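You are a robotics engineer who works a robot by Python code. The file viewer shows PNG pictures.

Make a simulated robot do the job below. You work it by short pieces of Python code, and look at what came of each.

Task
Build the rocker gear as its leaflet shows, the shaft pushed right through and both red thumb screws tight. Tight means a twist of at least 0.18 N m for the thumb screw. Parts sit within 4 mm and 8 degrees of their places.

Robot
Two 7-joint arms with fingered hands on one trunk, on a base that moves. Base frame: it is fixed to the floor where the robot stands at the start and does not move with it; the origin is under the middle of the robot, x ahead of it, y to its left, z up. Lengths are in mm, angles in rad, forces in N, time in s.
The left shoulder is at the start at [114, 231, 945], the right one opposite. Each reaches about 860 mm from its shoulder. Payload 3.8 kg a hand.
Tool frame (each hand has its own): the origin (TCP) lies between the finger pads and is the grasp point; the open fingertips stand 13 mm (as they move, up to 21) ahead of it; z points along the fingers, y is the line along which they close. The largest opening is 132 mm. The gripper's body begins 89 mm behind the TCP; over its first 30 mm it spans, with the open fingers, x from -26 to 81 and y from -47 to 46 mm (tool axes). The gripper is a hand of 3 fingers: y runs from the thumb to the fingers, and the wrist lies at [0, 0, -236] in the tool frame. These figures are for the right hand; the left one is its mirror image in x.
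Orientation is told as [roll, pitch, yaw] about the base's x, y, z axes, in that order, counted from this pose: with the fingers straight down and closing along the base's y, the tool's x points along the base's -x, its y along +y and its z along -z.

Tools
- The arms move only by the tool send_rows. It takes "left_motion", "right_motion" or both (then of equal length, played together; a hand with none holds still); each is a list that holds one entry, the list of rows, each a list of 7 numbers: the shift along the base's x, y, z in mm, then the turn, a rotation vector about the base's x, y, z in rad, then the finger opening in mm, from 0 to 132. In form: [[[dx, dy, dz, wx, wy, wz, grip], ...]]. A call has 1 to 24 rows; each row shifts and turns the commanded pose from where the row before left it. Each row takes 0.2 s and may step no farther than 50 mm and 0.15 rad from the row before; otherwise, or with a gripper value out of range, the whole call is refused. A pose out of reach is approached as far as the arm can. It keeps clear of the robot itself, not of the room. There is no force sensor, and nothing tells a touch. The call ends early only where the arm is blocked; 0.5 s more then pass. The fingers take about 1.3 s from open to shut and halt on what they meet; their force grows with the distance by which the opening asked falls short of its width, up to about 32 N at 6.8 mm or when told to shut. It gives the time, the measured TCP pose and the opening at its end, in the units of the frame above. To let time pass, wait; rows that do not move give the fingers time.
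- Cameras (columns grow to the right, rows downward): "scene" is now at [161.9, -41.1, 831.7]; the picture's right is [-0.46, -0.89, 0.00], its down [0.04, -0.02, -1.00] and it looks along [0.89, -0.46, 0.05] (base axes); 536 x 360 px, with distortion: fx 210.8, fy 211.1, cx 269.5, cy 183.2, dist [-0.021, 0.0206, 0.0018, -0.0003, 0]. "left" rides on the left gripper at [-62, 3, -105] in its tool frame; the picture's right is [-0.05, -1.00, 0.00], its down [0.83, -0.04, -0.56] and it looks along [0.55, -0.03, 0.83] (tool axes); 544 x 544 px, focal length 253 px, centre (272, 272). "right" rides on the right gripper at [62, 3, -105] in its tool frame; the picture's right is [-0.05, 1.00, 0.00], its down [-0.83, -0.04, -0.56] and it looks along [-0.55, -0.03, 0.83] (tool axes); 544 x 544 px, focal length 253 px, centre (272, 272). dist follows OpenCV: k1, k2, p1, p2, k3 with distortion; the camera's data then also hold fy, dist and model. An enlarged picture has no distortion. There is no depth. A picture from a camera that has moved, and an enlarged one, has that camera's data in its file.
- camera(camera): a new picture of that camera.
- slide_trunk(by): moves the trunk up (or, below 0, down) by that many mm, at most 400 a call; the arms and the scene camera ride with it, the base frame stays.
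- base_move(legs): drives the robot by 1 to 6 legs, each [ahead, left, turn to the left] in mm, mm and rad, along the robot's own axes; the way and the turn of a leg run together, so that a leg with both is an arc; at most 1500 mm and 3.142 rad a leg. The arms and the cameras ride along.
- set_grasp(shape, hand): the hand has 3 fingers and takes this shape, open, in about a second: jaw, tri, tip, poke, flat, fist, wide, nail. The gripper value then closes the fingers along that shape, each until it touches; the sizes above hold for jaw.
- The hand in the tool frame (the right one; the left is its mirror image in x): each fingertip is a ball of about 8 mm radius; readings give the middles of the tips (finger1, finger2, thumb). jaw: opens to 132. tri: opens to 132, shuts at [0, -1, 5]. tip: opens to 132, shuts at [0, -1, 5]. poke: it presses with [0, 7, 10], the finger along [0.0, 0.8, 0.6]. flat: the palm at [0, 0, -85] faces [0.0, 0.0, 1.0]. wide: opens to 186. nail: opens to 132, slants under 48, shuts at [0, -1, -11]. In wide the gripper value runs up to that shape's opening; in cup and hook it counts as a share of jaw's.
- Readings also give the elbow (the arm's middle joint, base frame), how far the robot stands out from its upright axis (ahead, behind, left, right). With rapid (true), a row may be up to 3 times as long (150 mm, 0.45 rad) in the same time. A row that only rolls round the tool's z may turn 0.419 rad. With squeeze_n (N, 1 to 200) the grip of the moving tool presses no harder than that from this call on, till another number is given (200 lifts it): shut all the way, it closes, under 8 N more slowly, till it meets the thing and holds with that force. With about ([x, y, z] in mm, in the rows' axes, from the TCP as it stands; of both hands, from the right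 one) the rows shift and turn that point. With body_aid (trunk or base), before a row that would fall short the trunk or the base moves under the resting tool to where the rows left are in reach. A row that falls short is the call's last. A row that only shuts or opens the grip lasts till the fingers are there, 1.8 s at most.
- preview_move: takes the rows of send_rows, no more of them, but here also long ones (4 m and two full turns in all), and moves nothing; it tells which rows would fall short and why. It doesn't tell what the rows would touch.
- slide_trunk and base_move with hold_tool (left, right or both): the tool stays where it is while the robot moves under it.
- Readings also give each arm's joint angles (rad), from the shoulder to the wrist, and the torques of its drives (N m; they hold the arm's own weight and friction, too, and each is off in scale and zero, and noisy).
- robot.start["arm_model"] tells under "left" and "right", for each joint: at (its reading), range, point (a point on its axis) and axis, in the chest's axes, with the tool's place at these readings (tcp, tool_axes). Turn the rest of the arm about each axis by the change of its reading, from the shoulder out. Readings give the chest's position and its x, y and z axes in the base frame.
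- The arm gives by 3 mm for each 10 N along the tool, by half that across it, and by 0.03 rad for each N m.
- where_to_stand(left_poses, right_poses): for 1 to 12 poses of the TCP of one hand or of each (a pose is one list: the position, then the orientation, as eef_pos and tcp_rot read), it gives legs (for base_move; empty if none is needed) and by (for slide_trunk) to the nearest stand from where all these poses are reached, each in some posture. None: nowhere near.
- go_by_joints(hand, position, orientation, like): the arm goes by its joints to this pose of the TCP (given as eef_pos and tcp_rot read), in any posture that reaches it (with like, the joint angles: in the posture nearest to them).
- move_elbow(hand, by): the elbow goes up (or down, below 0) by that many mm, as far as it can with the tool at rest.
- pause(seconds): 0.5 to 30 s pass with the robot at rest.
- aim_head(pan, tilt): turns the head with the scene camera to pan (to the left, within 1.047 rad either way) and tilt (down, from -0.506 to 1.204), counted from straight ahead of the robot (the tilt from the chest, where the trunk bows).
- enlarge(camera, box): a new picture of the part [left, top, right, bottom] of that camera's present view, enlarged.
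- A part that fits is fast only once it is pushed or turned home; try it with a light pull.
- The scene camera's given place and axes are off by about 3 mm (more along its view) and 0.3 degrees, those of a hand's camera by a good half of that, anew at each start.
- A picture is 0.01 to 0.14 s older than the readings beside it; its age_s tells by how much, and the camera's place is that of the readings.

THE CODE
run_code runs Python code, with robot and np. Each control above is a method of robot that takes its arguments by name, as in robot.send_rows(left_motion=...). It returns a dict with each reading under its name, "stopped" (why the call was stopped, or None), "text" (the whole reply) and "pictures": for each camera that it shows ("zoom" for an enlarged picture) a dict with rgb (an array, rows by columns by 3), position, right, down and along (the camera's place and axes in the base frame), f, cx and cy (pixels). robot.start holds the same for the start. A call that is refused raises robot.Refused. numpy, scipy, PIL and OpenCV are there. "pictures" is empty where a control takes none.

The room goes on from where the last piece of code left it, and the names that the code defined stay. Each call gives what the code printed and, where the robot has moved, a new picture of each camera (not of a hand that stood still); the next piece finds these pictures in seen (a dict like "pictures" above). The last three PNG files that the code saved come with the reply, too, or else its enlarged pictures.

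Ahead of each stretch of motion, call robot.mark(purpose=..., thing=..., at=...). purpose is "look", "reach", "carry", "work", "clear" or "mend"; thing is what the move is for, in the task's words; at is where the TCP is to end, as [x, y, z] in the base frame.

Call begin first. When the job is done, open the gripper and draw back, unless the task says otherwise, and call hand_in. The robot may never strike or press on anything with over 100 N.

Request:
begin()

```text
The code runs in /workdir/runs/start0.
time: 0.0
left_eef_pos: [434.9, -59.0, 1025.6]
left_tcp_rot: [0.0, 0.0, 0.0]
left_width: 131.9
left_shape: jaw
left_fingertips: [[-12.0, 74.3, 5.5], [12.6, 74.2, 4.9], [0.5, -74.7, 4.0]]
left_joint angles: [2.756, 0.569, -1.127, 1.25, -1.091, 2.011, -0.106]
left_joint torques: [13.69, 4.03, 4.99, -2.37, -0.06, 0.05, -0.13]
left_elbow: [381.4, 199.2, 1122.9]
right_eef_pos: [308.4, -312.4, 1069.0]
right_tcp_rot: [0.001, -0.001, 0.0]
right_width: 131.9
right_shape: jaw
right_fingertips: [[12.0, 74.1, 4.9], [-11.5, 73.7, 4.7], [-0.3, -74.7, 3.5]]
right_joint angles: [1.119, 2.538, 0.188, 1.744, -0.508, 1.969, 2.145]
right_joint torques: [2.03, 5.64, 3.32, -4.25, 0.09, 0.02, 0.06]
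right_elbow: [80.3, -444.3, 1166.5]
trunk travel left (down, up): [-225.0, 257.0]
robot x, y, heading: [-0.9, 0.7, 0.001]
stands out: [523.0, 301.0, 292.0, 524.0]
chest position: [69.3, 1.1, 930.8]
chest axes: [[0.8015, 0.0, -0.598], [0.0, 1.0, 0.0], [0.598, 0.0, 0.8015]]
head pan, tilt: [-0.482, -0.047]
at 0 s; pictures: scene, right, left
```

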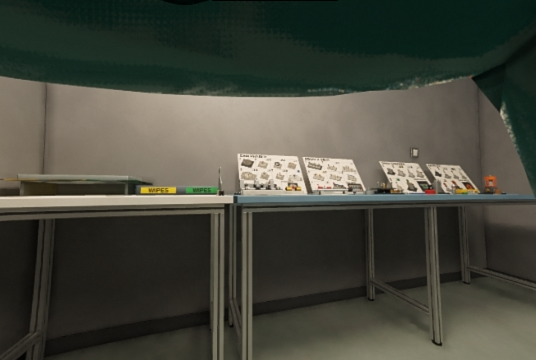

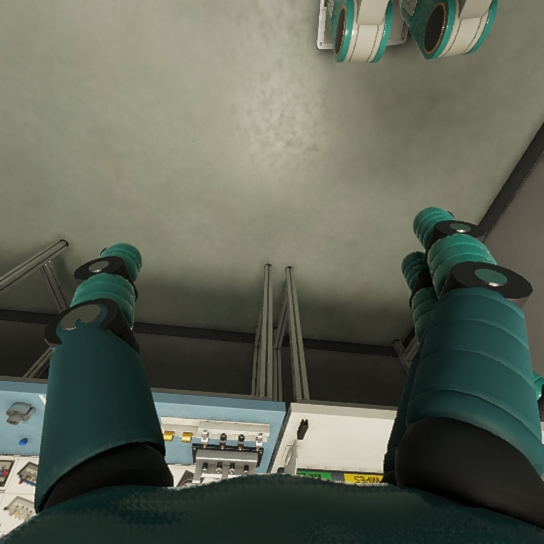

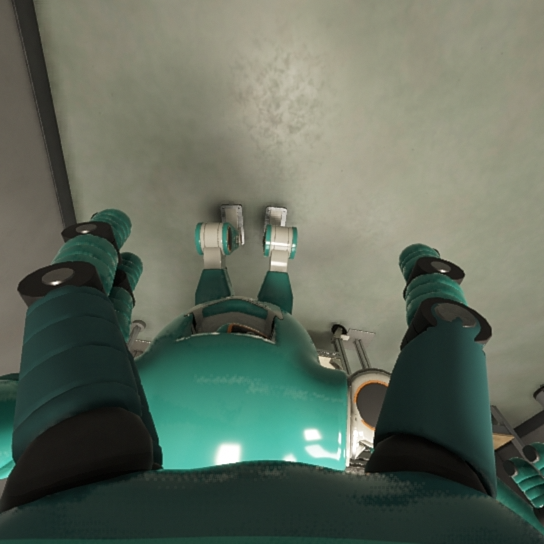

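```python
import json
print({k:v for k,v in robot.start.items() if k not in('pictures','text')})
r=robot.enlarge(camera='scene',box=[225,135,375,215])
from PIL import Image
Image.fromarray(r['pictures']['zoom']['rgb']).save('a.png')
print({k:v for k,v in r['pictures']['zoom'].items() if k!='rgb'}, r['pictures']['zoom']['rgb'].shape)
r=robot.enlarge(camera='scene',box=[365,135,515,215])
Image.fromarray(r['pictures']['zoom']['rgb']).save('b.png')
```

```text
{'stopped': None, 'time': 0.0, 'left_eef_pos': [434.9, -59.0, 1025.6], 'left_tcp_rot': [0.0, 0.0, 0.0], 'left_width': 131.9, 'left_shape': 'jaw', 'left_fingertips': [[-12.0, 74.3, 5.5], [12.6, 74.2, 4.9], [0.5, -74.7, 4.0]], 'left_joint angles': [2.756, 0.569, -1.127, 1.25, -1.091, 2.011, -0.106], 'left_joint torques': [13.69, 4.03, 4.99, -2.37, -0.06, 0.05, -0.13], 'left_elbow': [381.4, 199.2, 1122.9], 'right_eef_pos': [308.4, -312.4, 1069.0], 'right_tcp_rot': [0.001, -0.001, 0.0], 'right_width': 131.9, 'right_shape': 'jaw', 'right_fingertips': [[12.0, 74.1, 4.9], [-11.5, 73.7, 4.7], [-0.3, -74.7, 3.5]], 'right_joint angles': [1.119, 2.538, 0.188, 1.744, -0.508, 1.969, 2.145], 'right_joint torques': [2.03, 5.64, 3.32, -4.25, 0.09, 0.02, 0.06], 'right_elbow': [80.3, -444.3, 1166.5], 'trunk travel left (down, up)': [-225.0, 257.0], 'robot x, y, heading': [-0.9, 0.7, 0.001], 'stands out': [523.0, 301.0, 292.0, 524.0], 'chest position': [69.3, 1.1, 930.8], 'chest axes': [[0.8015, 0.0, -0.598], [0.0, 1.0, 0.0], [0.598, 0.0, 0.8015]], 'head pan, tilt': [-0.482, -0.047], 'arm_model': {'left': {'at': [2.7564, 0.56898, -1.12696, 1.24896, -1.09153, 2.00992, -0.10559], 'range': [[-1.15192, 2.96706], [-0.40143, 2.56563], [-2.56563, 2.56563], [0.03491, 2.51327], [-2.86234, 2.86234], [-2.00713, 2.00713], [-3.00197, 3.00197]], 'point':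 [[20.0, 173.9, 0.0], [27.7, 231.3, 37.5], [62.7, 230.3, 127.7], [135.3, 200.0, 341.3], [131.5, 122.9, 404.3], [95.6, -59.2, 485.0], [128.4, -59.2, 440.9]], 'axis': [[0.0, -0.9553, -0.2955], [-0.9267, -0.111, 0.3589], [-0.3622, 0.0102, -0.932], [0.8798, -0.3265, -0.3455], [0.1775, 0.8999, -0.3984], [0.797, 0.1061, 0.5946], [-0.598, 0.0003, 0.8015]], 'slides': [False, False, False, False, False, False, False], 'tcp': [236.9, -59.3, 295.5], 'tool_axes': [[-0.8015, -0.0006, -0.598], [-0.0003, 1.0, -0.0006], [0.598, -0.0003, -0.8015]]}, 'right': {'at': [1.11911, 2.53858, 0.18867, 1.74393, -0.50824, 1.96943, 2.14536], 'range': [[-1.15192, 2.96706], [-0.40143, 2.56563], [-2.56563, 2.56563], [0.03491, 2.51327], [-2.86234, 2.86234], [-2.00713, 2.00713], [-3.00197, 3.00197]], 'point': [[20.0, -173.9, 0.0], [38.4, -239.5, 11.0], [-15.5, -304.3, 58.4], [-132.5, -444.1, 194.8], [-110.3, -413.9, 287.2], [-31.8, -312.6, 443.8], [1.1, -312.6, 399.8]], 'axis': [[0.0, -0.9553, 0.2955], [-0.4366, -0.2659, -0.8595], [-0.5571, -0.6703, 0.4903], [-0.7758, 0.6307, -0.0193], [0.3879, 0.5008, 0.7738], [-0.4356, 0.8395, -0.3249], [0.5981, 0.0001, -0.8014]], 'slides': [False, False, False, False, False, False, False], 'tcp': [109.6, -312.5, 254.4], 'tool_axes': [[-0.8014, 0.0001, -0.5981], [0.0, 1.0, 0.0001], [0.5981, 0.0001, -0.8014]]}}}
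{'position': array([161.9, -41.1, 831.7]), 'right': array([-0.4628, -0.8865,  0.    ]), 'down': array([ 0.0411, -0.0214, -0.9989]), 'along': array([ 0.8855, -0.4623,  0.0463]), 'f': 749.8, 'cx': 158.5, 'cy': 208.3, 'age_s': 0.048} (357, 536, 3)
at 0 s; pictures: a.png, b.png
```

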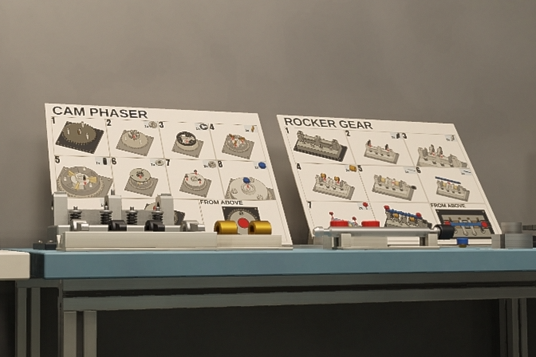

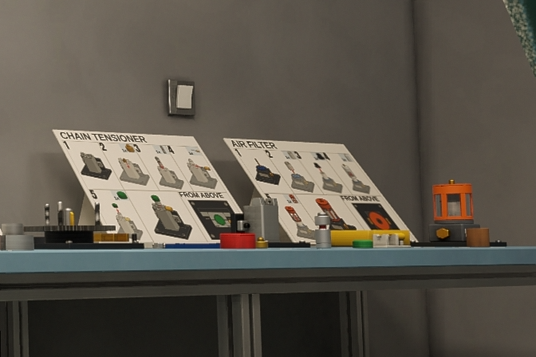

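```python
def zoom(cam,box,name=None,scale=1):
    r=robot.enlarge(camera=cam,box=[int(b) for b in box])
    p=r['pictures']['zoom']
    if name:
        im=Image.fromarray(p['rgb'])
        if scale!=1: im=im.resize((int(im.width*scale),int(im.height*scale)),Image.LANCZOS)
        im.save(name)
    return p
z=zoom('scene',[295,150,375,203],'a.png',2)
z=zoom('scene',[230,160,310,213],'b.png',2)
print(robot.start['text'])
```

```text
time: 0.0
left_eef_pos: [434.9, -59.0, 1025.6]
left_tcp_rot: [0.0, 0.0, 0.0]
left_width: 131.9
left_shape: jaw
left_fingertips: [[-12.0, 74.3, 5.5], [12.6, 74.2, 4.9], [0.5, -74.7, 4.0]]
left_joint angles: [2.756, 0.569, -1.127, 1.25, -1.091, 2.011, -0.106]
left_joint torques: [13.69, 4.03, 4.99, -2.37, -0.06, 0.05, -0.13]
left_elbow: [381.4, 199.2, 1122.9]
right_eef_pos: [308.4, -312.4, 1069.0]
right_tcp_rot: [0.001, -0.001, 0.0]
right_width: 131.9
right_shape: jaw
right_fingertips: [[12.0, 74.1, 4.9], [-11.5, 73.7, 4.7], [-0.3, -74.7, 3.5]]
right_joint angles: [1.119, 2.538, 0.188, 1.744, -0.508, 1.969, 2.145]
right_joint torques: [2.03, 5.64, 3.32, -4.25, 0.09, 0.02, 0.06]
right_elbow: [80.3, -444.3, 1166.5]
trunk travel left (down, up): [-225.0, 257.0]
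robot x, y, heading: [-0.9, 0.7, 0.001]
stands out: [523.0, 301.0, 292.0, 524.0]
chest position: [69.3, 1.1, 930.8]
chest axes: [[0.8015, 0.0, -0.598], [0.0, 1.0, 0.0], [0.598, 0.0, 0.8015]]
head pan, tilt: [-0.482, -0.047]
at 0 s; pictures: a.png, b.png
```

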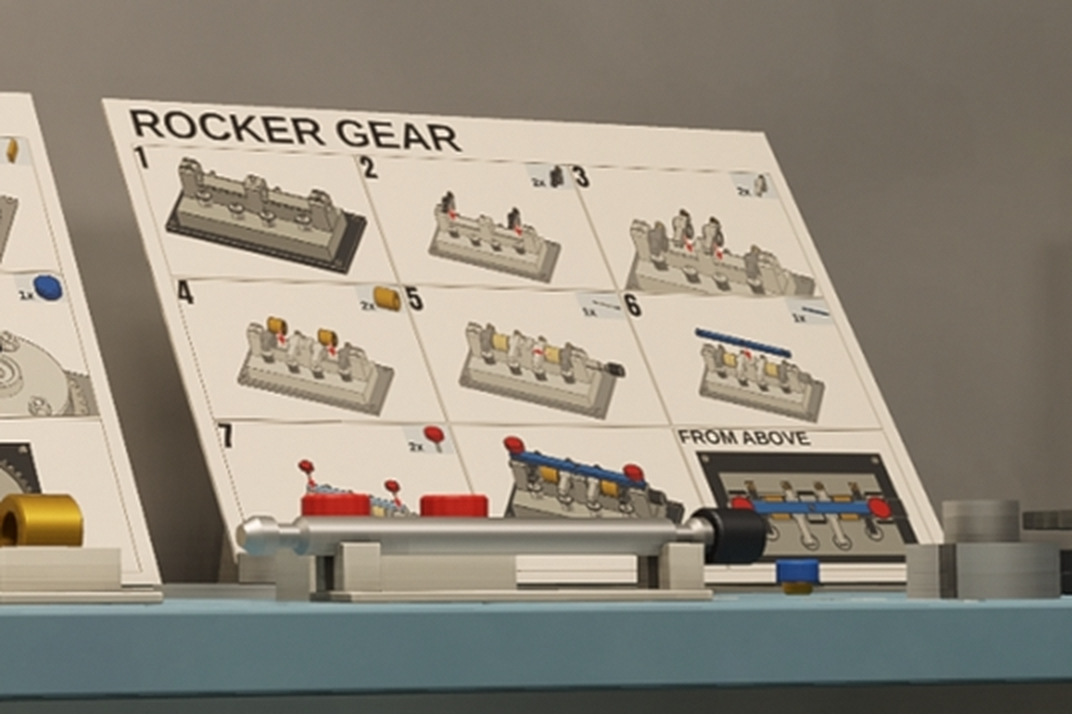

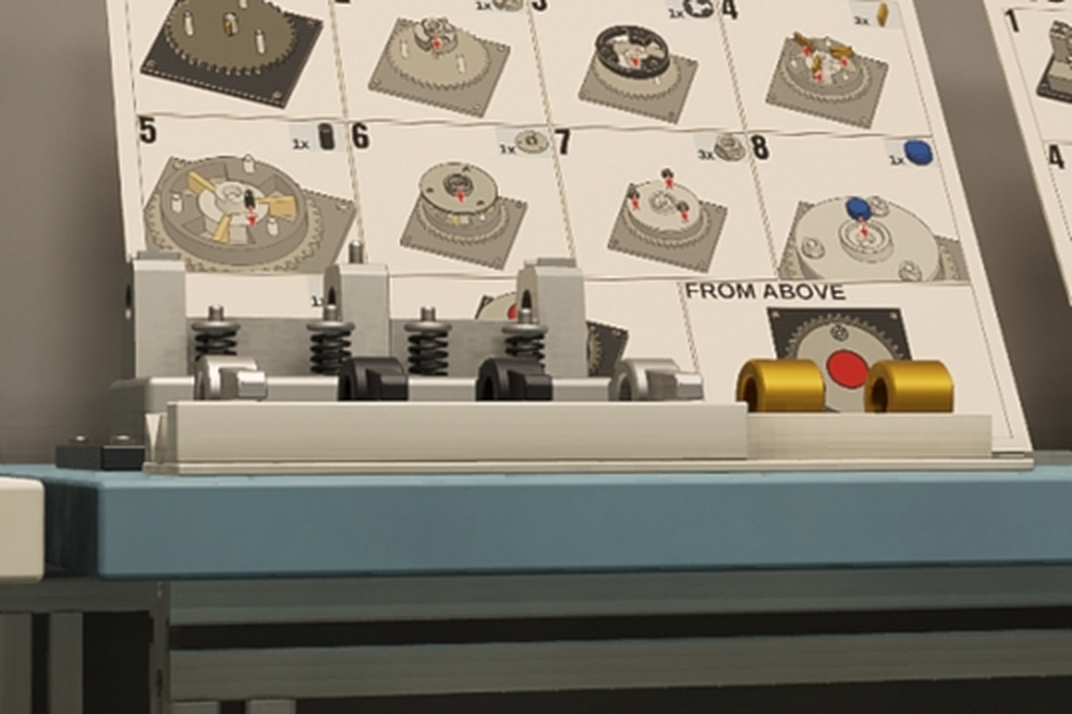

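```python
import cv2
def ray(p,u,v):
    if 'dist' in p and p.get('dist') is not None:
        K=np.array([[p['f'],0,p['cx']],[0,p.get('fy',p['f']),p['cy']],[0,0,1]])
        xy=cv2.undistortPoints(np.array([[[u,v]]],float),K,np.array(p['dist'],float))[0,0]
    else:
        xy=[(u-p['cx'])/p['f'],(v-p['cy'])/p['f']]
    d=np.array(p['right'])*xy[0]+np.array(p['down'])*xy[1]+np.array(p['along'])
    return np.array(p['position'],float),d/np.linalg.norm(d)
def onz(p,u,v,z):
    o,d=ray(p,u,v); return o+d*(z-o[2])/d[2]
def tri(*rs):
    A=np.zeros((3,3));b=np.zeros(3)
    for o,d in rs:
        M=np.eye(3)-np.outer(d,d);A+=M;b+=M@o
    x=np.linalg.solve(A,b)
    return x,[round(float(np.linalg.norm(np.cross(x-o,d))),2) for o,d in rs]
def proj(p,X):
    X=np.atleast_2d(np.array(X,float))-np.array(p['position'])
    c=np.stack([X@np.array(p['right']),X@np.array(p['down']),X@np.array(p['along'])],1)
    if 'dist' in p and p.get('dist') is not None:
        K=np.array([[p['f'],0,p['cx']],[0,p.get('fy',p['f']),p['cy']],[0,0,1]])
        return cv2.projectPoints(c,np.zeros(3),np.zeros(3),K,np.array(p['dist'],float))[0][:,0]
    return np.stack([c[:,0]/c[:,2]*p['f']+p['cx'],c[:,1]/c[:,2]*p['f']+p['cy']],1)
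np.set_printoptions(precision=1,suppress=True)
S=robot.start['pictures']
for k in S: print(k,{a:b for a,b in S[k].items() if a!='rgb'})
print(tri(ray(S['scene'],234,196),ray(S['right'],287,403)))
z=zoom('right',[130,370,310,500],'a.png',2)
z2=zoom('right',[0,370,180,544],'b.png',2)
```

```text
scene {'position': array([161.9, -41.1, 831.7]), 'right': array([-0.5, -0.9,  0. ]), 'down': array([ 0., -0., -1.]), 'along': array([ 0.9, -0.5,  0. ]), 'f': 210.8, 'cx': 269.5, 'cy': 183.2, 'fy': 211.1, 'dist': array([-0.,  0.,  0., -0.,  0.]), 'model': 'radial', 'age_s': 0.048}
right {'position': array([ 248.3, -310.3, 1177.4]), 'right': array([ 0.1,  1. , -0. ]), 'down': array([ 0.8, -0. ,  0.6]), 'along': array([ 0.6, -0. , -0.8]), 'f': 253.1, 'cx': 272.0, 'cy': 272.0, 'age_s': 0.02}
left {'position': array([ 495.7,  -55.2, 1131.4]), 'right': array([ 0.1, -1. ,  0. ]), 'down': array([-0.8, -0. ,  0.6]), 'along': array([-0.6, -0. , -0.8]), 'f': 253.1, 'cx': 272.0, 'cy': 272.0, 'age_s': 0.041}
(array([ 918.9, -297.3,  815. ]), [10.91, 10.91])
at 0 s; pictures: a.png, b.png
```

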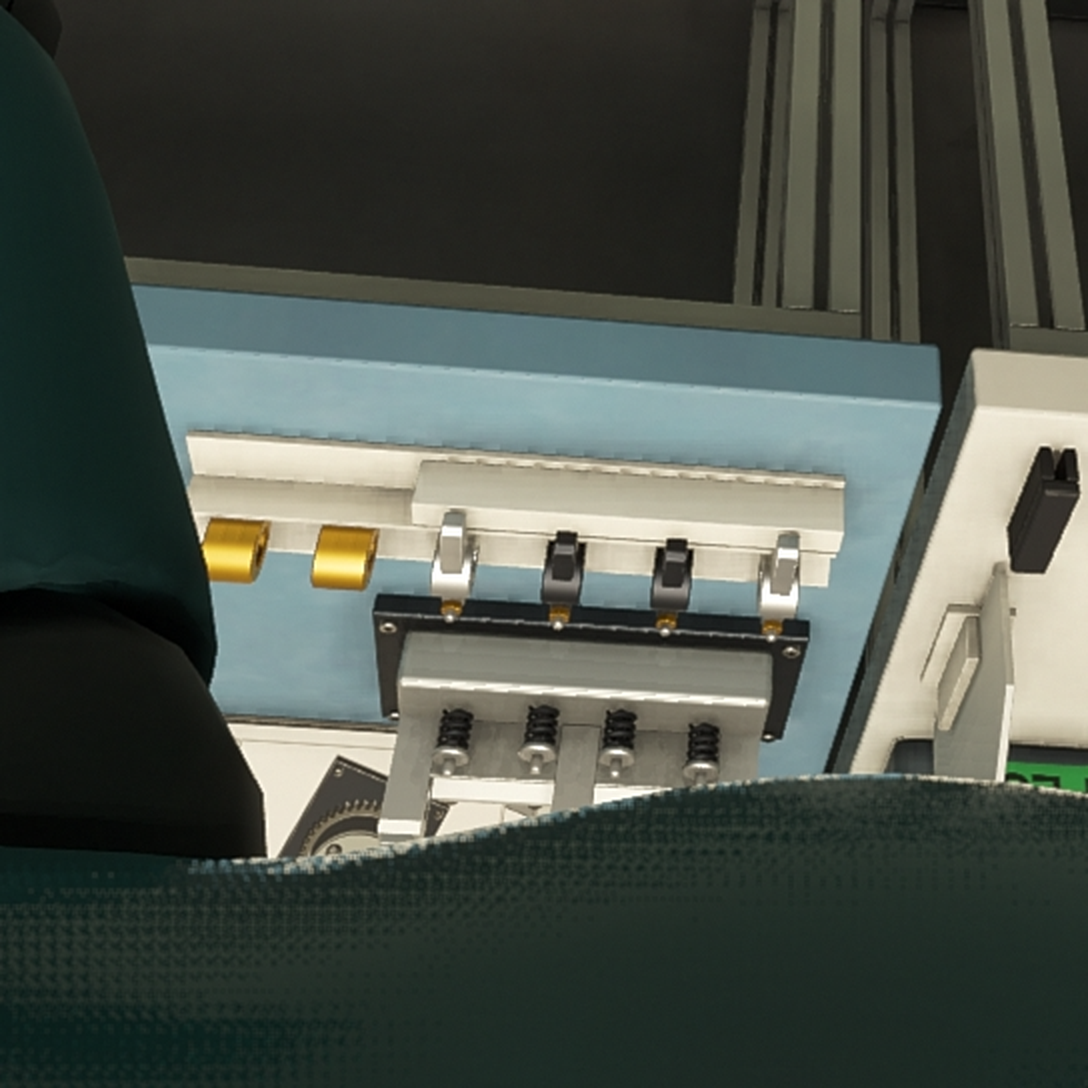

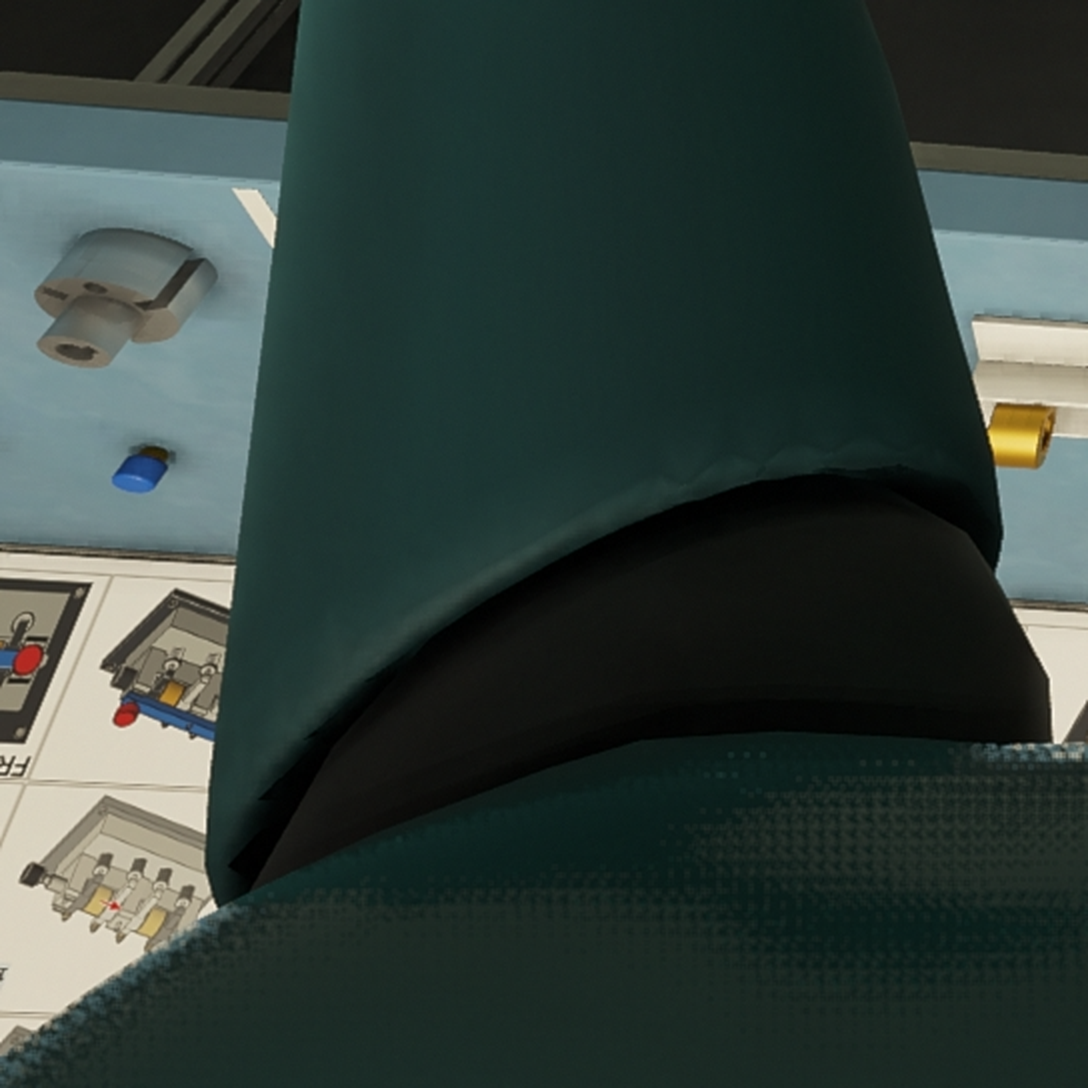

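```python
zs=zoom('scene',[230,160,310,213]); print(zs['rgb'].shape, z['rgb'].shape)
# b.png earlier was 2x scale
pairs={'benchcorner':((103,482),(940,407)),
'rackfrontL top':((178,403),(843,516)),
'rackfrontR top':((747,403),(416,499)),
'rack base R':((1033,462),(188,436)),
'valve1':((216,308),(701,783)),
'valve4':((527,310),(450,770)),
'brass2':((910,385),(233,551)),
'brass1':((781,385),(343,558)),
}
for k,(a,b) in pairs.items():
    print(k,tri(ray(zs,a[0]/2,a[1]/2),ray(z,b[0]/2,b[1]/2)))
```

```text
(357, 536, 3) (544, 544, 3)
benchcorner (array([ 943. , -310.8,  820.3]), [0.71, 0.71])
rackfrontL top (array([ 994.5, -355. ,  842.9]), [3.1, 3.1])
rackfrontR top (array([ 964.2, -544.5,  844.4]), [2.12, 2.12])
rack base R (array([ 944.7, -648.7,  824.5]), [2.49, 2.49])
valve1 (array([1176. , -437.2,  882.7]), [2.15, 2.15])
valve4 (array([1150.1, -558.3,  883.6]), [2.04, 2.04])
brass2 (array([ 993.4, -632.3,  851.5]), [2.94, 2.94])
brass1 (array([1003.8, -584.4,  851.2]), [3.06, 3.06])
at 0 s; pictures: 008_zoom.png
```

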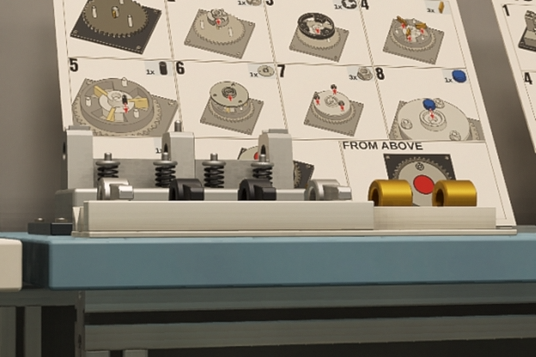

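```python
for uv in [(940,407),(600,380),(160,346)]: print(onz(z,uv[0]/2,uv[1]/2,820))
for uv in [(10,160),(270,182),(940,232),(1080,242)]: print(onz(z2,uv[0]/2,uv[1]/2,820))
print('plate',[onz(z,uv[0]/2,uv[1]/2,828) for uv in [(808,640),(374,612),(778,742),(380,716)]])
print('rack',[onz(z,uv[0]/2,uv[1]/2,822) for uv in [(843,480),(188,436),(828,585)]])
print('rockers',[onz(z,uv[0]/2,uv[1]/2,845) for uv in [(780,595),(670,590),(562,585),(452,575),(343,558),(233,551)]])
print('tray corner',onz(z2,235/2,190/2,822), 'hub',onz(z2,125/2,290/2,835),'leaflet',onz(z2,5/2,552/2,820),onz(z2,1080/2,610/2,820))
```

```text
[ 942.7 -311.3  820. ]
[ 912.4 -459.4  820. ]
[ 875.4 -643.6  820. ]
[  802.8 -1009.6   820. ]
[ 823.9 -912.1  820. ]
[ 875.9 -646.2  820. ]
[ 886.9 -588.3  820. ]
plate [array([1154.9, -385.4,  828. ]), array([1111.2, -603.4,  828. ]), array([1285.6, -411.8,  828. ]), array([1238.5, -629.5,  828. ])]
rack [array([1001.6, -358.1,  822. ]), array([ 946.1, -651.9,  822. ]), array([1107.8, -372. ,  822. ])]
rockers [array([1061.4, -391.5,  845. ]), array([1053.5, -443.3,  845. ]), array([1045.7, -493.7,  845. ]), array([1032.8, -543.7,  845. ]), array([1013.3, -590.7,  845. ]), array([1003.9, -639.7,  845. ])]
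tray corner [ 825.7 -926.5  822. ] hub [ 876.1 -993.9  835. ] leaflet [ 1164.1 -1253.8   820. ] [1270.7 -688.5  820. ]
at 0 s; pictures: none, as the robot has not moved
```

```python
robot.mark(purpose='reach',thing='rocker gear bench',at=[308,-312,1300])
r=robot.slide_trunk(by=240)
print(r['text'])
```

```text
time: 4.1
left_eef_pos: [436.3, -59.3, 1266.6]
left_tcp_rot: [0.001, -0.002, -0.002]
left_width: 131.9
left_shape: jaw
left_fingertips: [[-12.0, 74.3, 5.5], [12.6, 74.2, 4.9], [0.5, -74.7, 4.0]]
left_joint angles: [2.339, 0.415, -1.157, 0.923, -1.175, 1.998, -0.412]
left_joint torques: [14.34, 6.51, 5.18, -1.85, -0.1, 0.09, -0.1]
left_elbow: [304.2, 173.5, 1367.5]
right_eef_pos: [308.8, -311.9, 1310.0]
right_tcp_rot: [-0.001, 0.002, 0.001]
right_width: 131.9
right_shape: jaw
right_fingertips: [[12.0, 74.1, 4.9], [-11.5, 73.7, 4.7], [-0.3, -74.7, 3.5]]
right_joint angles: [0.286, 2.567, 0.374, 1.564, -0.524, 1.843, 1.972]
right_joint torques: [5.56, 5.47, 3.4, -4.67, 0.12, 0.05, 0.08]
right_elbow: [44.8, -408.2, 1441.6]
trunk travel left (down, up): [-465.0, 17.0]
robot x, y, heading: [-0.9, 0.7, 0.001]
stands out: [523.0, 280.0, 302.0, 486.0]
chest position: [-2.0, 0.5, 1168.2]
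chest axes: [[0.9788, 0.0, -0.2049], [0.0, 1.0, 0.0], [0.2049, 0.0, 0.9788]]
head pan, tilt: [-0.482, -0.002]
at 4 s; pictures: scene, right, left
```

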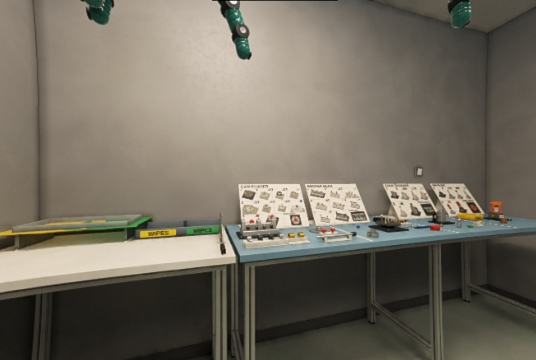

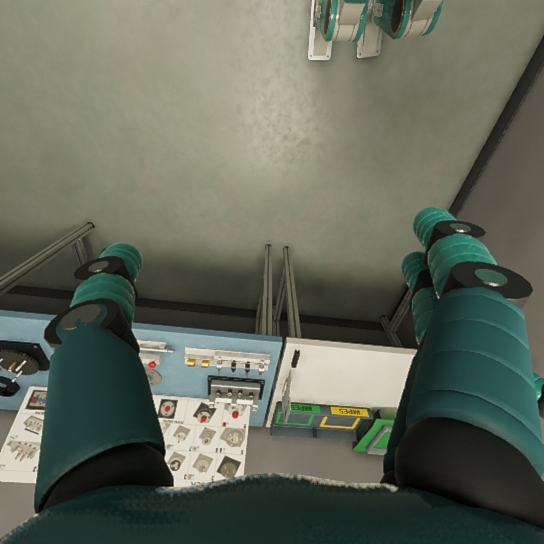

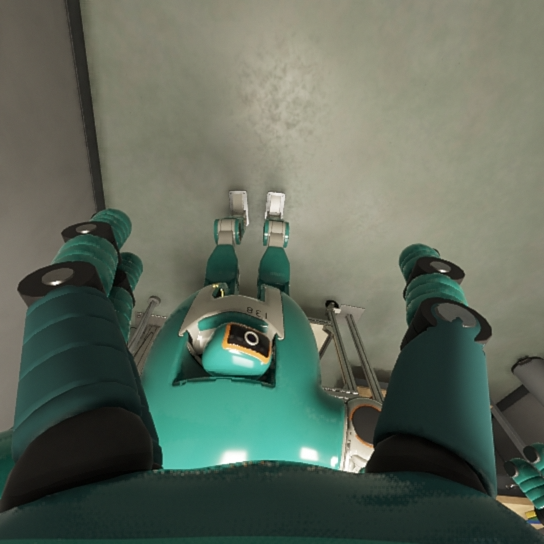

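```python
print({a:b for a,b in seen['scene'].items() if a!='rgb'})
zs1=zoom('scene',[228,205,318,265],'a.png',2)
zs2=zoom('scene',[300,178,390,250],'b.png',2)
zr=zoom('right',[130,310,290,440],'c.png',2)
```

```text
{'position': array([ 187.2,  -41.7, 1092.2]), 'right': array([-0.5, -0.9, -0. ]), 'down': array([ 0., -0., -1.]), 'along': array([ 0.9, -0.5,  0. ]), 'f': 210.8, 'cx': 269.5, 'cy': 183.2, 'fy': 211.1, 'dist': array([-0.,  0.,  0., -0.,  0.]), 'model': 'radial', 'age_s': 0.024}
at 4 s; pictures: a.png, b.png, c.png
```

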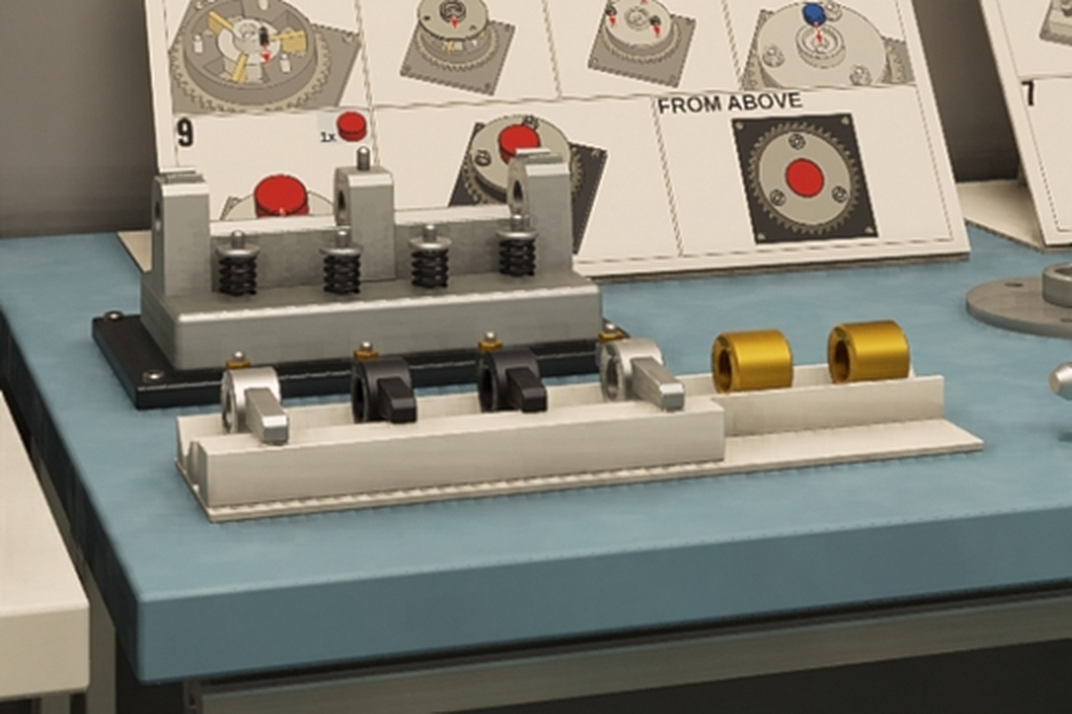

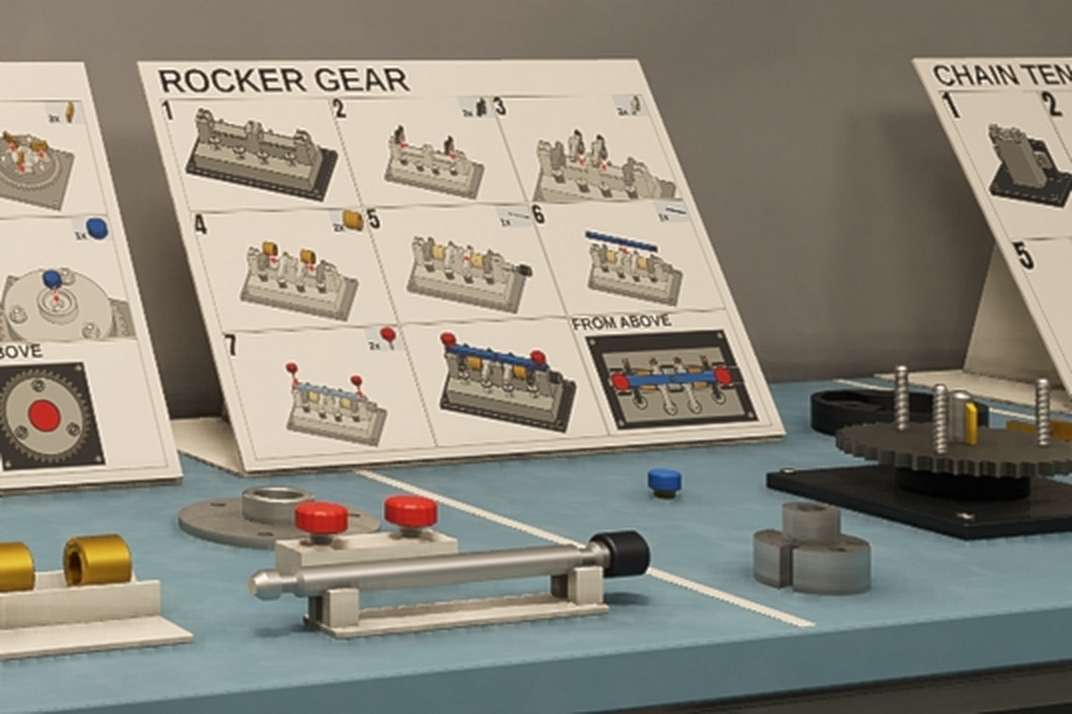

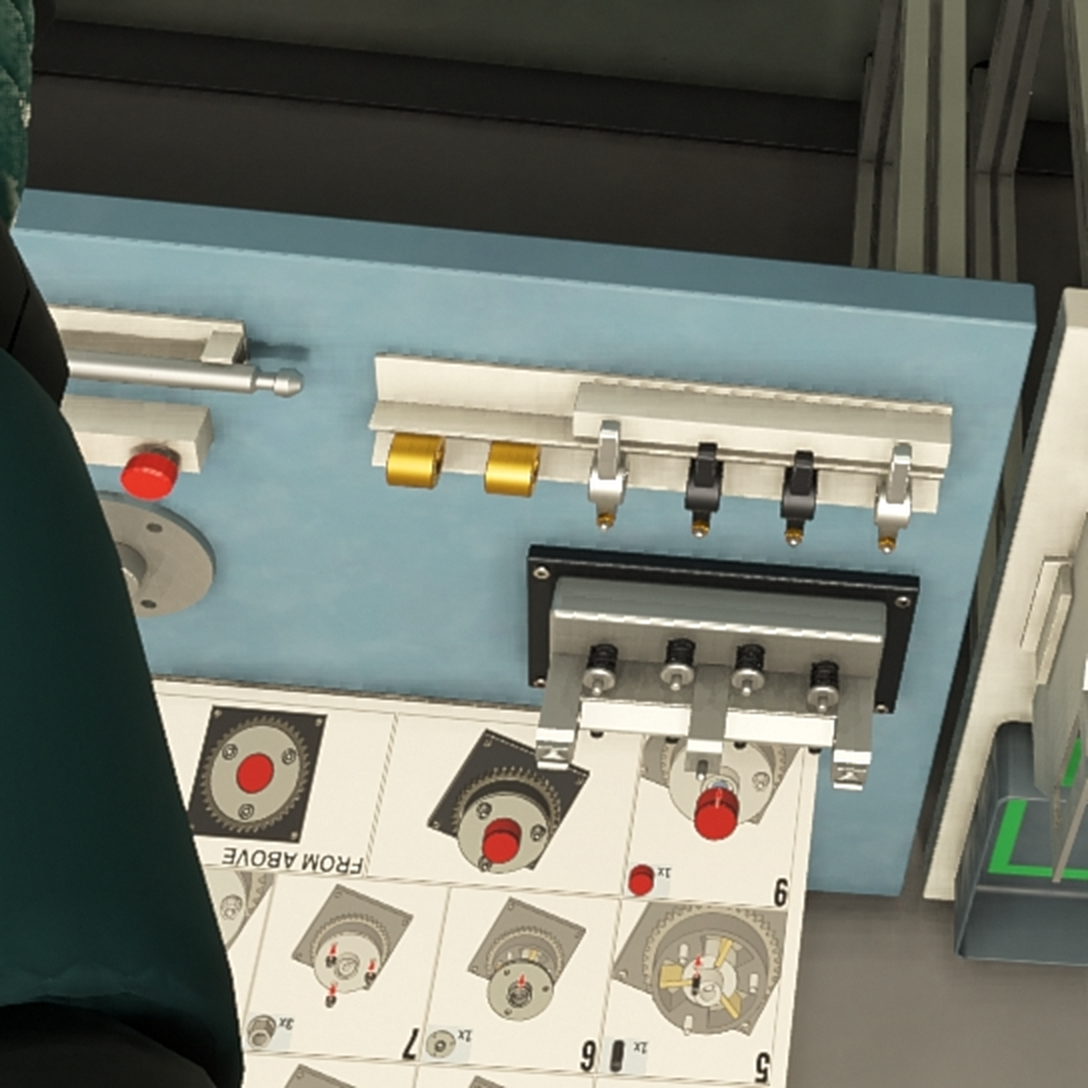

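```python
zs3=zoom('scene',[365,190,455,250],'a.png',2)
zs4=zoom('scene',[435,180,525,240],'b.png',2)
zr2=zoom('right',[0,300,130,430],'c.png',2)
```

```text
at 4 s; pictures: a.png, b.png, c.png
```

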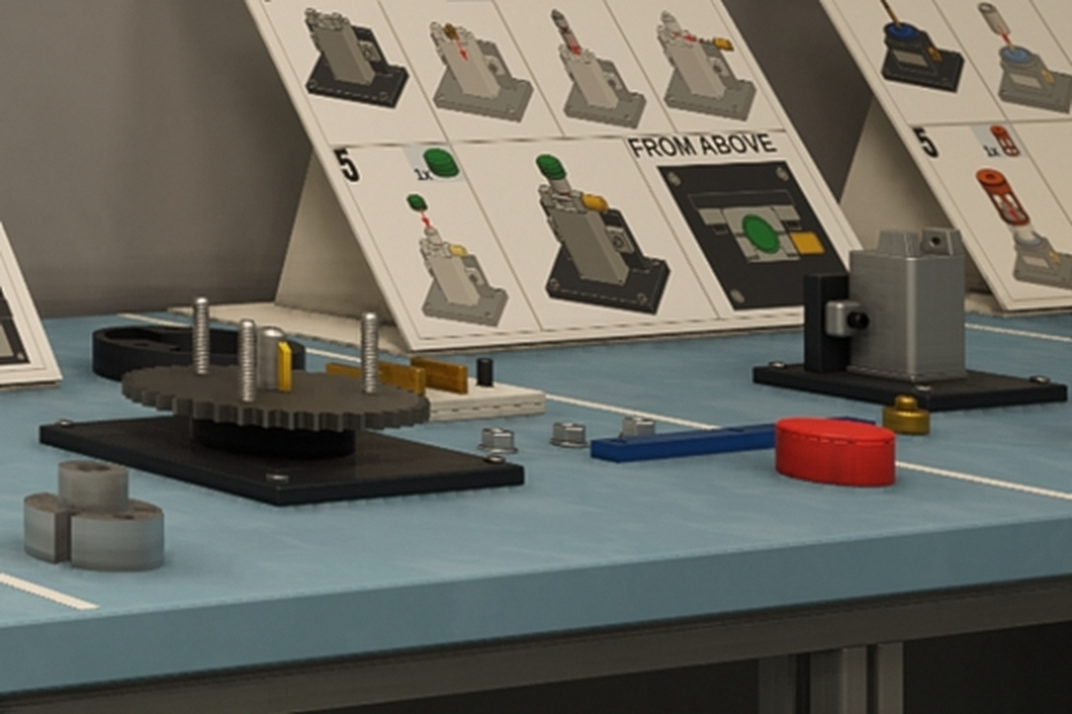

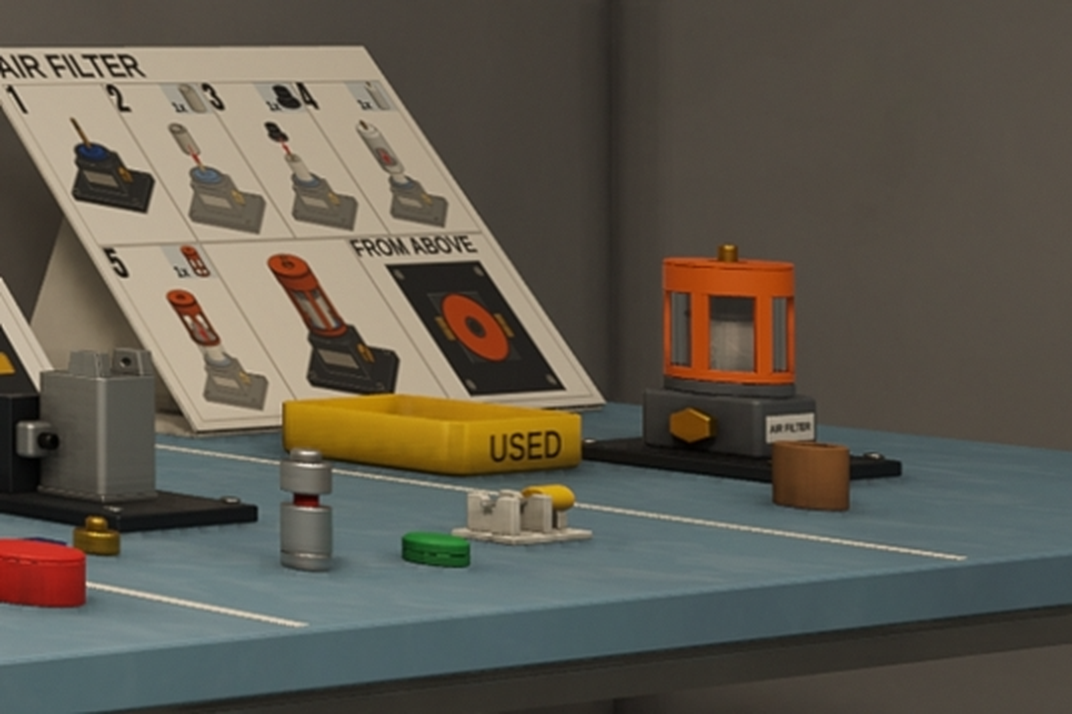

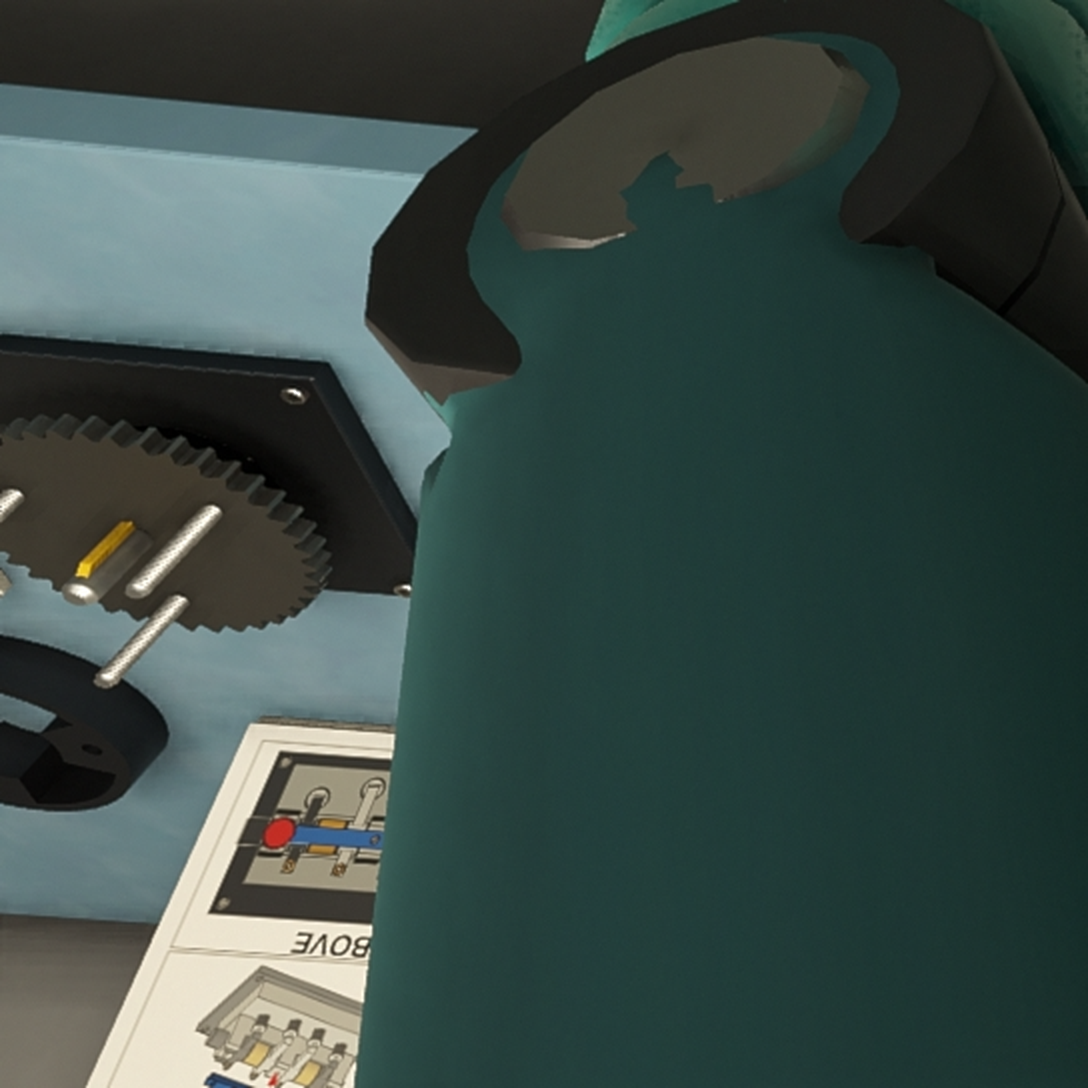

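```python
print(tri(ray(zs1,140/2,600/2),ray(zr,1034/2,327/2),ray(zs,103/2,482/2),ray(z,940/2,407/2)))
for uv in [(1034,327),(600,285),(20,228)]: print(onz(zr,uv[0]/2,uv[1]/2,820))
for uv in [(0,138),(420,174)]: print(onz(zr2,uv[0]/2,uv[1]/2,820))
C0=np.array([942.7,-311.3,0]);th=-0.198
D=np.array([np.cos(th),np.sin(th),0]);U=np.array([np.sin(th),-np.cos(th),0])
def B(X): X=np.array(X)-C0; return np.array([X@U,X@D,X[2]])
print('bar',B(onz(zs3,595/2,443/2,828)),B(onz(zs3,860/2,418/2,828)),'red',B(onz(zs3,835/2,428/2,840)))
print('shaft',B(onz(zs2,250/2,585/2,848)),B(onz(zs2,645/2,552/2,848)))
print('screws',B(onz(zs2,321/2,508/2,860)),B(onz(zs2,410/2,500/2,860)))
print('leaflet',B(onz(zs2,245/2,472/2,822)),B(onz(zs2,785/2,436/2,822)))
print('leaflet1',B(onz(zs1,970/2,256/2,822)))
print('rockers',[B(onz(zr,u/2,v/2,850)) for u,v in [(893,505),(798,497),(703,490),(607,482),(512,470),(415,460)]])
print('plate',[B(onz(zr,u/2,v/2,828)) for u,v in [(918,588),(528,556),(893,714),(528,688)]])
```

```text
(array([ 941.6, -310.1,  820.8]), [1.26, 1.0, 0.48, 1.18])
[ 940.9 -310.1  820. ]
[ 898.1 -525.9  820. ]
[ 843.  -800.7  820. ]
[  767.1 -1203.5   820. ]
[  794.1 -1054.5   820. ]
bar [1089.4  184.6  828. ] [1287.3  194.5  828. ] red [1184.8  134.3  840. ]
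shaft [359.1  70.9 848. ] [577.1  74.  848. ]
screws [447.5 158.  860. ] [502.3 162.2 860. ]
leaflet [549.  423.3 822. ] [979.9 431.1 822. ]
leaflet1 [496.2 408.2 822. ]
rockers [array([ 56.6, 111.5, 850. ]), array([107. , 111.9, 850. ]), array([156.9, 113.2, 850. ]), array([207. , 113.6, 850. ]), array([256.1, 110.7, 850. ]), array([305.6, 109.5, 850. ])]
plate [array([ 29.9, 216.6, 828. ]), array([251.7, 217.7, 828. ]), array([ 28. , 348.4, 828. ]), array([250.7, 351.4, 828. ])]
at 4 s; pictures: none, as the robot has not moved
```

```python
from scipy.spatial.transform import Rotation as Rot
from scipy.optimize import least_squares
AM=robot.start['arm_model']
R0=np.diag([-1.,1,-1])
def Rtool(rpy): return Rot.from_euler('xyz',rpy).as_matrix()@R0
def rpy_of(R): return Rot.from_matrix(R@R0.T).as_euler('xyz')
def fk(h,q,chest):
    m=AM[h];cp,ca=chest
    R=np.eye(3);t=np.zeros(3);pts=[]
    for i in range(7):
        a=np.array(m['axis'][i]);a=a/np.linalg.norm(a);p=np.array(m['point'][i])
        Ri=Rot.from_rotvec(a*(q[i]-m['at'][i])).as_matrix()
        pts.append(R@p+t)
        t=R@(p-Ri@p)+t;R=R@Ri
    Cm=np.array(ca).T
    return Cm@(R@np.array(m['tcp'])+t)+cp, Cm@R@np.array(m['tool_axes']).T,[Cm@p+cp for p in pts]
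def chest_of(r): return (np.array(r['chest position']),np.array(r['chest axes']))
last=r
for h in('left','right'):
    p,R,pts=fk(h,r[h+'_joint angles'],chest_of(r));print(p,r[h+'_eef_pos'],np.round(rpy_of(R),3).tolist(),np.array(pts))
def ik(h,p,R,chest,q0,wq=0.5):
    lo,hi=np.array(AM[h]['range']).T
    def f(q):
        pp,RR,_=fk(h,q,chest)
        return np.r_[pp-p,200*Rot.from_matrix(RR@R.T).as_rotvec(),wq*(q-q0)]
    s=least_squares(f,np.clip(q0,lo+1e-3,hi-1e-3),bounds=(lo,hi))
    return s.x,np.linalg.norm(s.fun[:6])
def W(u,d,z): return C0+U*u+D*d+np.array([0,0,z])
# rays of the robot's own front parts in the left picture
for nm,uv,zz in [('knee',(228,220),450),('toe',(238,192),20),('guard',(240,297),980),('pelvis',(240,285),850)]:
    print(nm,onz(seen['left'],*uv,zz))
for yaw in (0,np.pi/2,np.pi,-np.pi/2):
    poses=[list(W(*p))+[0,0,float(np.arctan2(np.sin(yaw+th),np.cos(yaw+th)))] for p in [(56,90,850),(80,290,900),(220,290,940),(570,72,850),(500,160,860),(470,290,900)]]
    try:
        w=robot.where_to_stand(right_poses=poses);print(yaw,w['text'])
    except Exception as e: print(e)
```

```text
[ 435.7  -59.3 1266. ] [436.3, -59.3, 1266.6] [0.001, -0.003, -0.003] [[  17.6  174.4 1164.1]
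 [  38.7  233.2 1193.4]
 [ 120.1  224.  1244.9]
 [ 304.5  173.8 1368.5]
 [ 362.   109.5 1418.4]
 [ 435.1  -59.5 1502.4]
 [ 435.2  -59.5 1447.4]]
[ 309.2 -312.1 1308.5] [308.8, -311.9, 1310.0] [0.003, 0.002, 0.002] [[  17.6 -173.4 1164.1]
 [  23.4 -242.2 1163.7]
 [  22.4 -295.4 1244.4]
 [  46.3 -408.7 1440.4]
 [ 130.2 -389.1 1490.6]
 [ 309.6 -312.8 1544.8]
 [ 309.6 -312.7 1489.9]]
knee [115.   96.2 450. ]
toe [ 96.8 106.6  20. ]
guard [173.6  -7.1 980. ]
pelvis [105.8   8.1 850. ]
0 legs: [[675.0, -300.0, 0.0], [0.0, 0.0, 0.262]]
by: 0.0
1.5707963267948966 legs: [[675.0, -300.0, 0.0], [0.0, 0.0, 0.262]]
by: 0.0
3.141592653589793 legs: [[675.0, -300.0, 0.0], [0.0, 0.0, 0.262]]
by: 0.0
-1.5707963267948966 legs: [[675.0, -300.0, 0.0], [0.0, 0.0, 0.262]]
by: 0.0
at 4 s; pictures: scene
```

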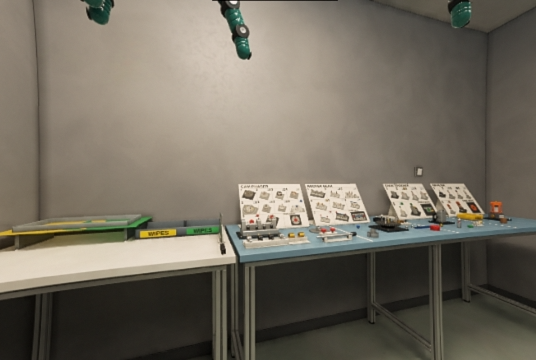

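```python
def chest_at(ub,db,hd=th,cz=1168.2):
    Rz=Rot.from_euler('z',hd).as_matrix()
    ca=np.array([[0.9788, 0.0, -0.2049], [0.0, 1.0, 0.0], [0.2049, 0.0, 0.9788]])
    return (W(ub,db,0)+Rz@np.array([-2,0,cz]),ca@Rz.T)
ch=chest_at(130,-200)
q0=np.array(r['right_joint angles'])
np.set_printoptions(precision=2,suppress=True)
for yaw in (0,np.pi/2,-np.pi/2):
  for p in [(56,90,850),(80,290,900),(220,290,940),(306,110,850),(550,72,850),(500,160,860),(470,290,900)]:
    q,e=ik('right',W(*p),Rtool([0,0,yaw+th]),ch,q0)
    print(round(yaw,2),p,q,round(e,1),B(fk('right',q,ch)[2][3]))
print(W(130,-200,0))
```

```text
0 (56, 90, 850) [-1.15  2.57  1.23  2.36 -1.52  0.56  3.  ] 187.0 [ 564.26   39.63 1280.4 ]
0 (80, 290, 900) [-1.15  2.57  1.31  2.07 -1.48  0.6   2.83] 193.2 [ 563.22   39.63 1282.37]
0 (220, 290, 940) [-1.15  2.57  1.34  1.91 -1.35  0.89  2.63] 95.3 [ 562.74   39.59 1283.35]
0 (306, 110, 850) [-1.15  2.57  1.06  2.28 -1.65  0.85  3.  ] 22.9 [ 567.01   39.14 1276.13]
0 (550, 72, 850) [-0.21  1.95 -0.11  2.24 -1.6   0.92  2.25] 0.0 [ 675.24 -131.05 1266.8 ]
0 (500, 160, 860) [-0.7   2.56  0.25  2.   -1.04  0.54  2.1 ] 0.0 [ 561.82    3.11 1343.39]
0 (470, 290, 900) [-1.15  2.57  1.01  1.49 -1.1   1.04  2.04] 2.7 [ 567.89   38.87 1274.95]
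1.57 (56, 90, 850) [-1.15  2.57  1.23  2.42 -1.71  0.57  1.66] 185.8 [ 564.21   39.63 1280.49]
1.57 (80, 290, 900) [-1.15  2.57  1.31  2.07 -1.48  0.6   1.26] 193.2 [ 563.21   39.63 1282.37]
1.57 (220, 290, 940) [-1.15  2.57  1.34  1.91 -1.35  0.89  1.06] 95.4 [ 562.74   39.59 1283.35]
1.57 (306, 110, 850) [-1.15  2.57  1.06  2.28 -1.66  0.85  1.44] 23.0 [ 567.01   39.14 1276.13]
1.57 (550, 72, 850) [-0.21  1.95 -0.11  2.24 -1.6   0.93  0.68] 0.0 [ 675.55 -131.38 1266.06]
1.57 (500, 160, 860) [-0.79  2.43  0.44  2.   -1.23  0.69  0.64] 0.0 [ 594.79  -13.83 1320.47]
1.57 (470, 290, 900) [-1.15  2.57  1.01  1.49 -1.1   1.04  0.47] 2.8 [ 567.89   38.88 1274.96]
-1.57 (56, 90, 850) [-1.15  2.57  1.23  2.42  1.44 -0.57  1.66] 185.9 [ 564.21   39.63 1280.5 ]
-1.57 (80, 290, 900) [-1.15  2.57  1.02  2.   -0.25  0.16  3.  ] 223.4 [ 567.71   38.93 1275.19]
-1.57 (220, 290, 940) [-0.92  2.57  0.78  1.84 -0.3   0.44  3.  ] 151.9 [ 559.59   26.2  1314.21]
-1.57 (306, 110, 850) [-0.78  2.57  0.32  2.29 -0.31  0.1   3.  ] 100.5 [ 562.94   11.49 1331.6 ]
-1.57 (550, 72, 850) [-0.5   2.57 -0.26  2.18 -0.58  0.25  3.  ] 16.0 [ 565.45  -26.23 1368.86]
-1.57 (500, 160, 860) [-0.65  2.57  0.07  1.95 -0.47  0.44  3.  ] 35.9 [ 563.51   -3.24 1348.74]
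-1.57 (470, 290, 900) [-0.94  2.57  0.56  1.48 -0.51  0.8   3.  ] 56.9 [ 565.4    25.75 1306.64]
[ 721.04 -399.42    0.  ]
at 4 s; pictures: none, as the robot has not moved
```

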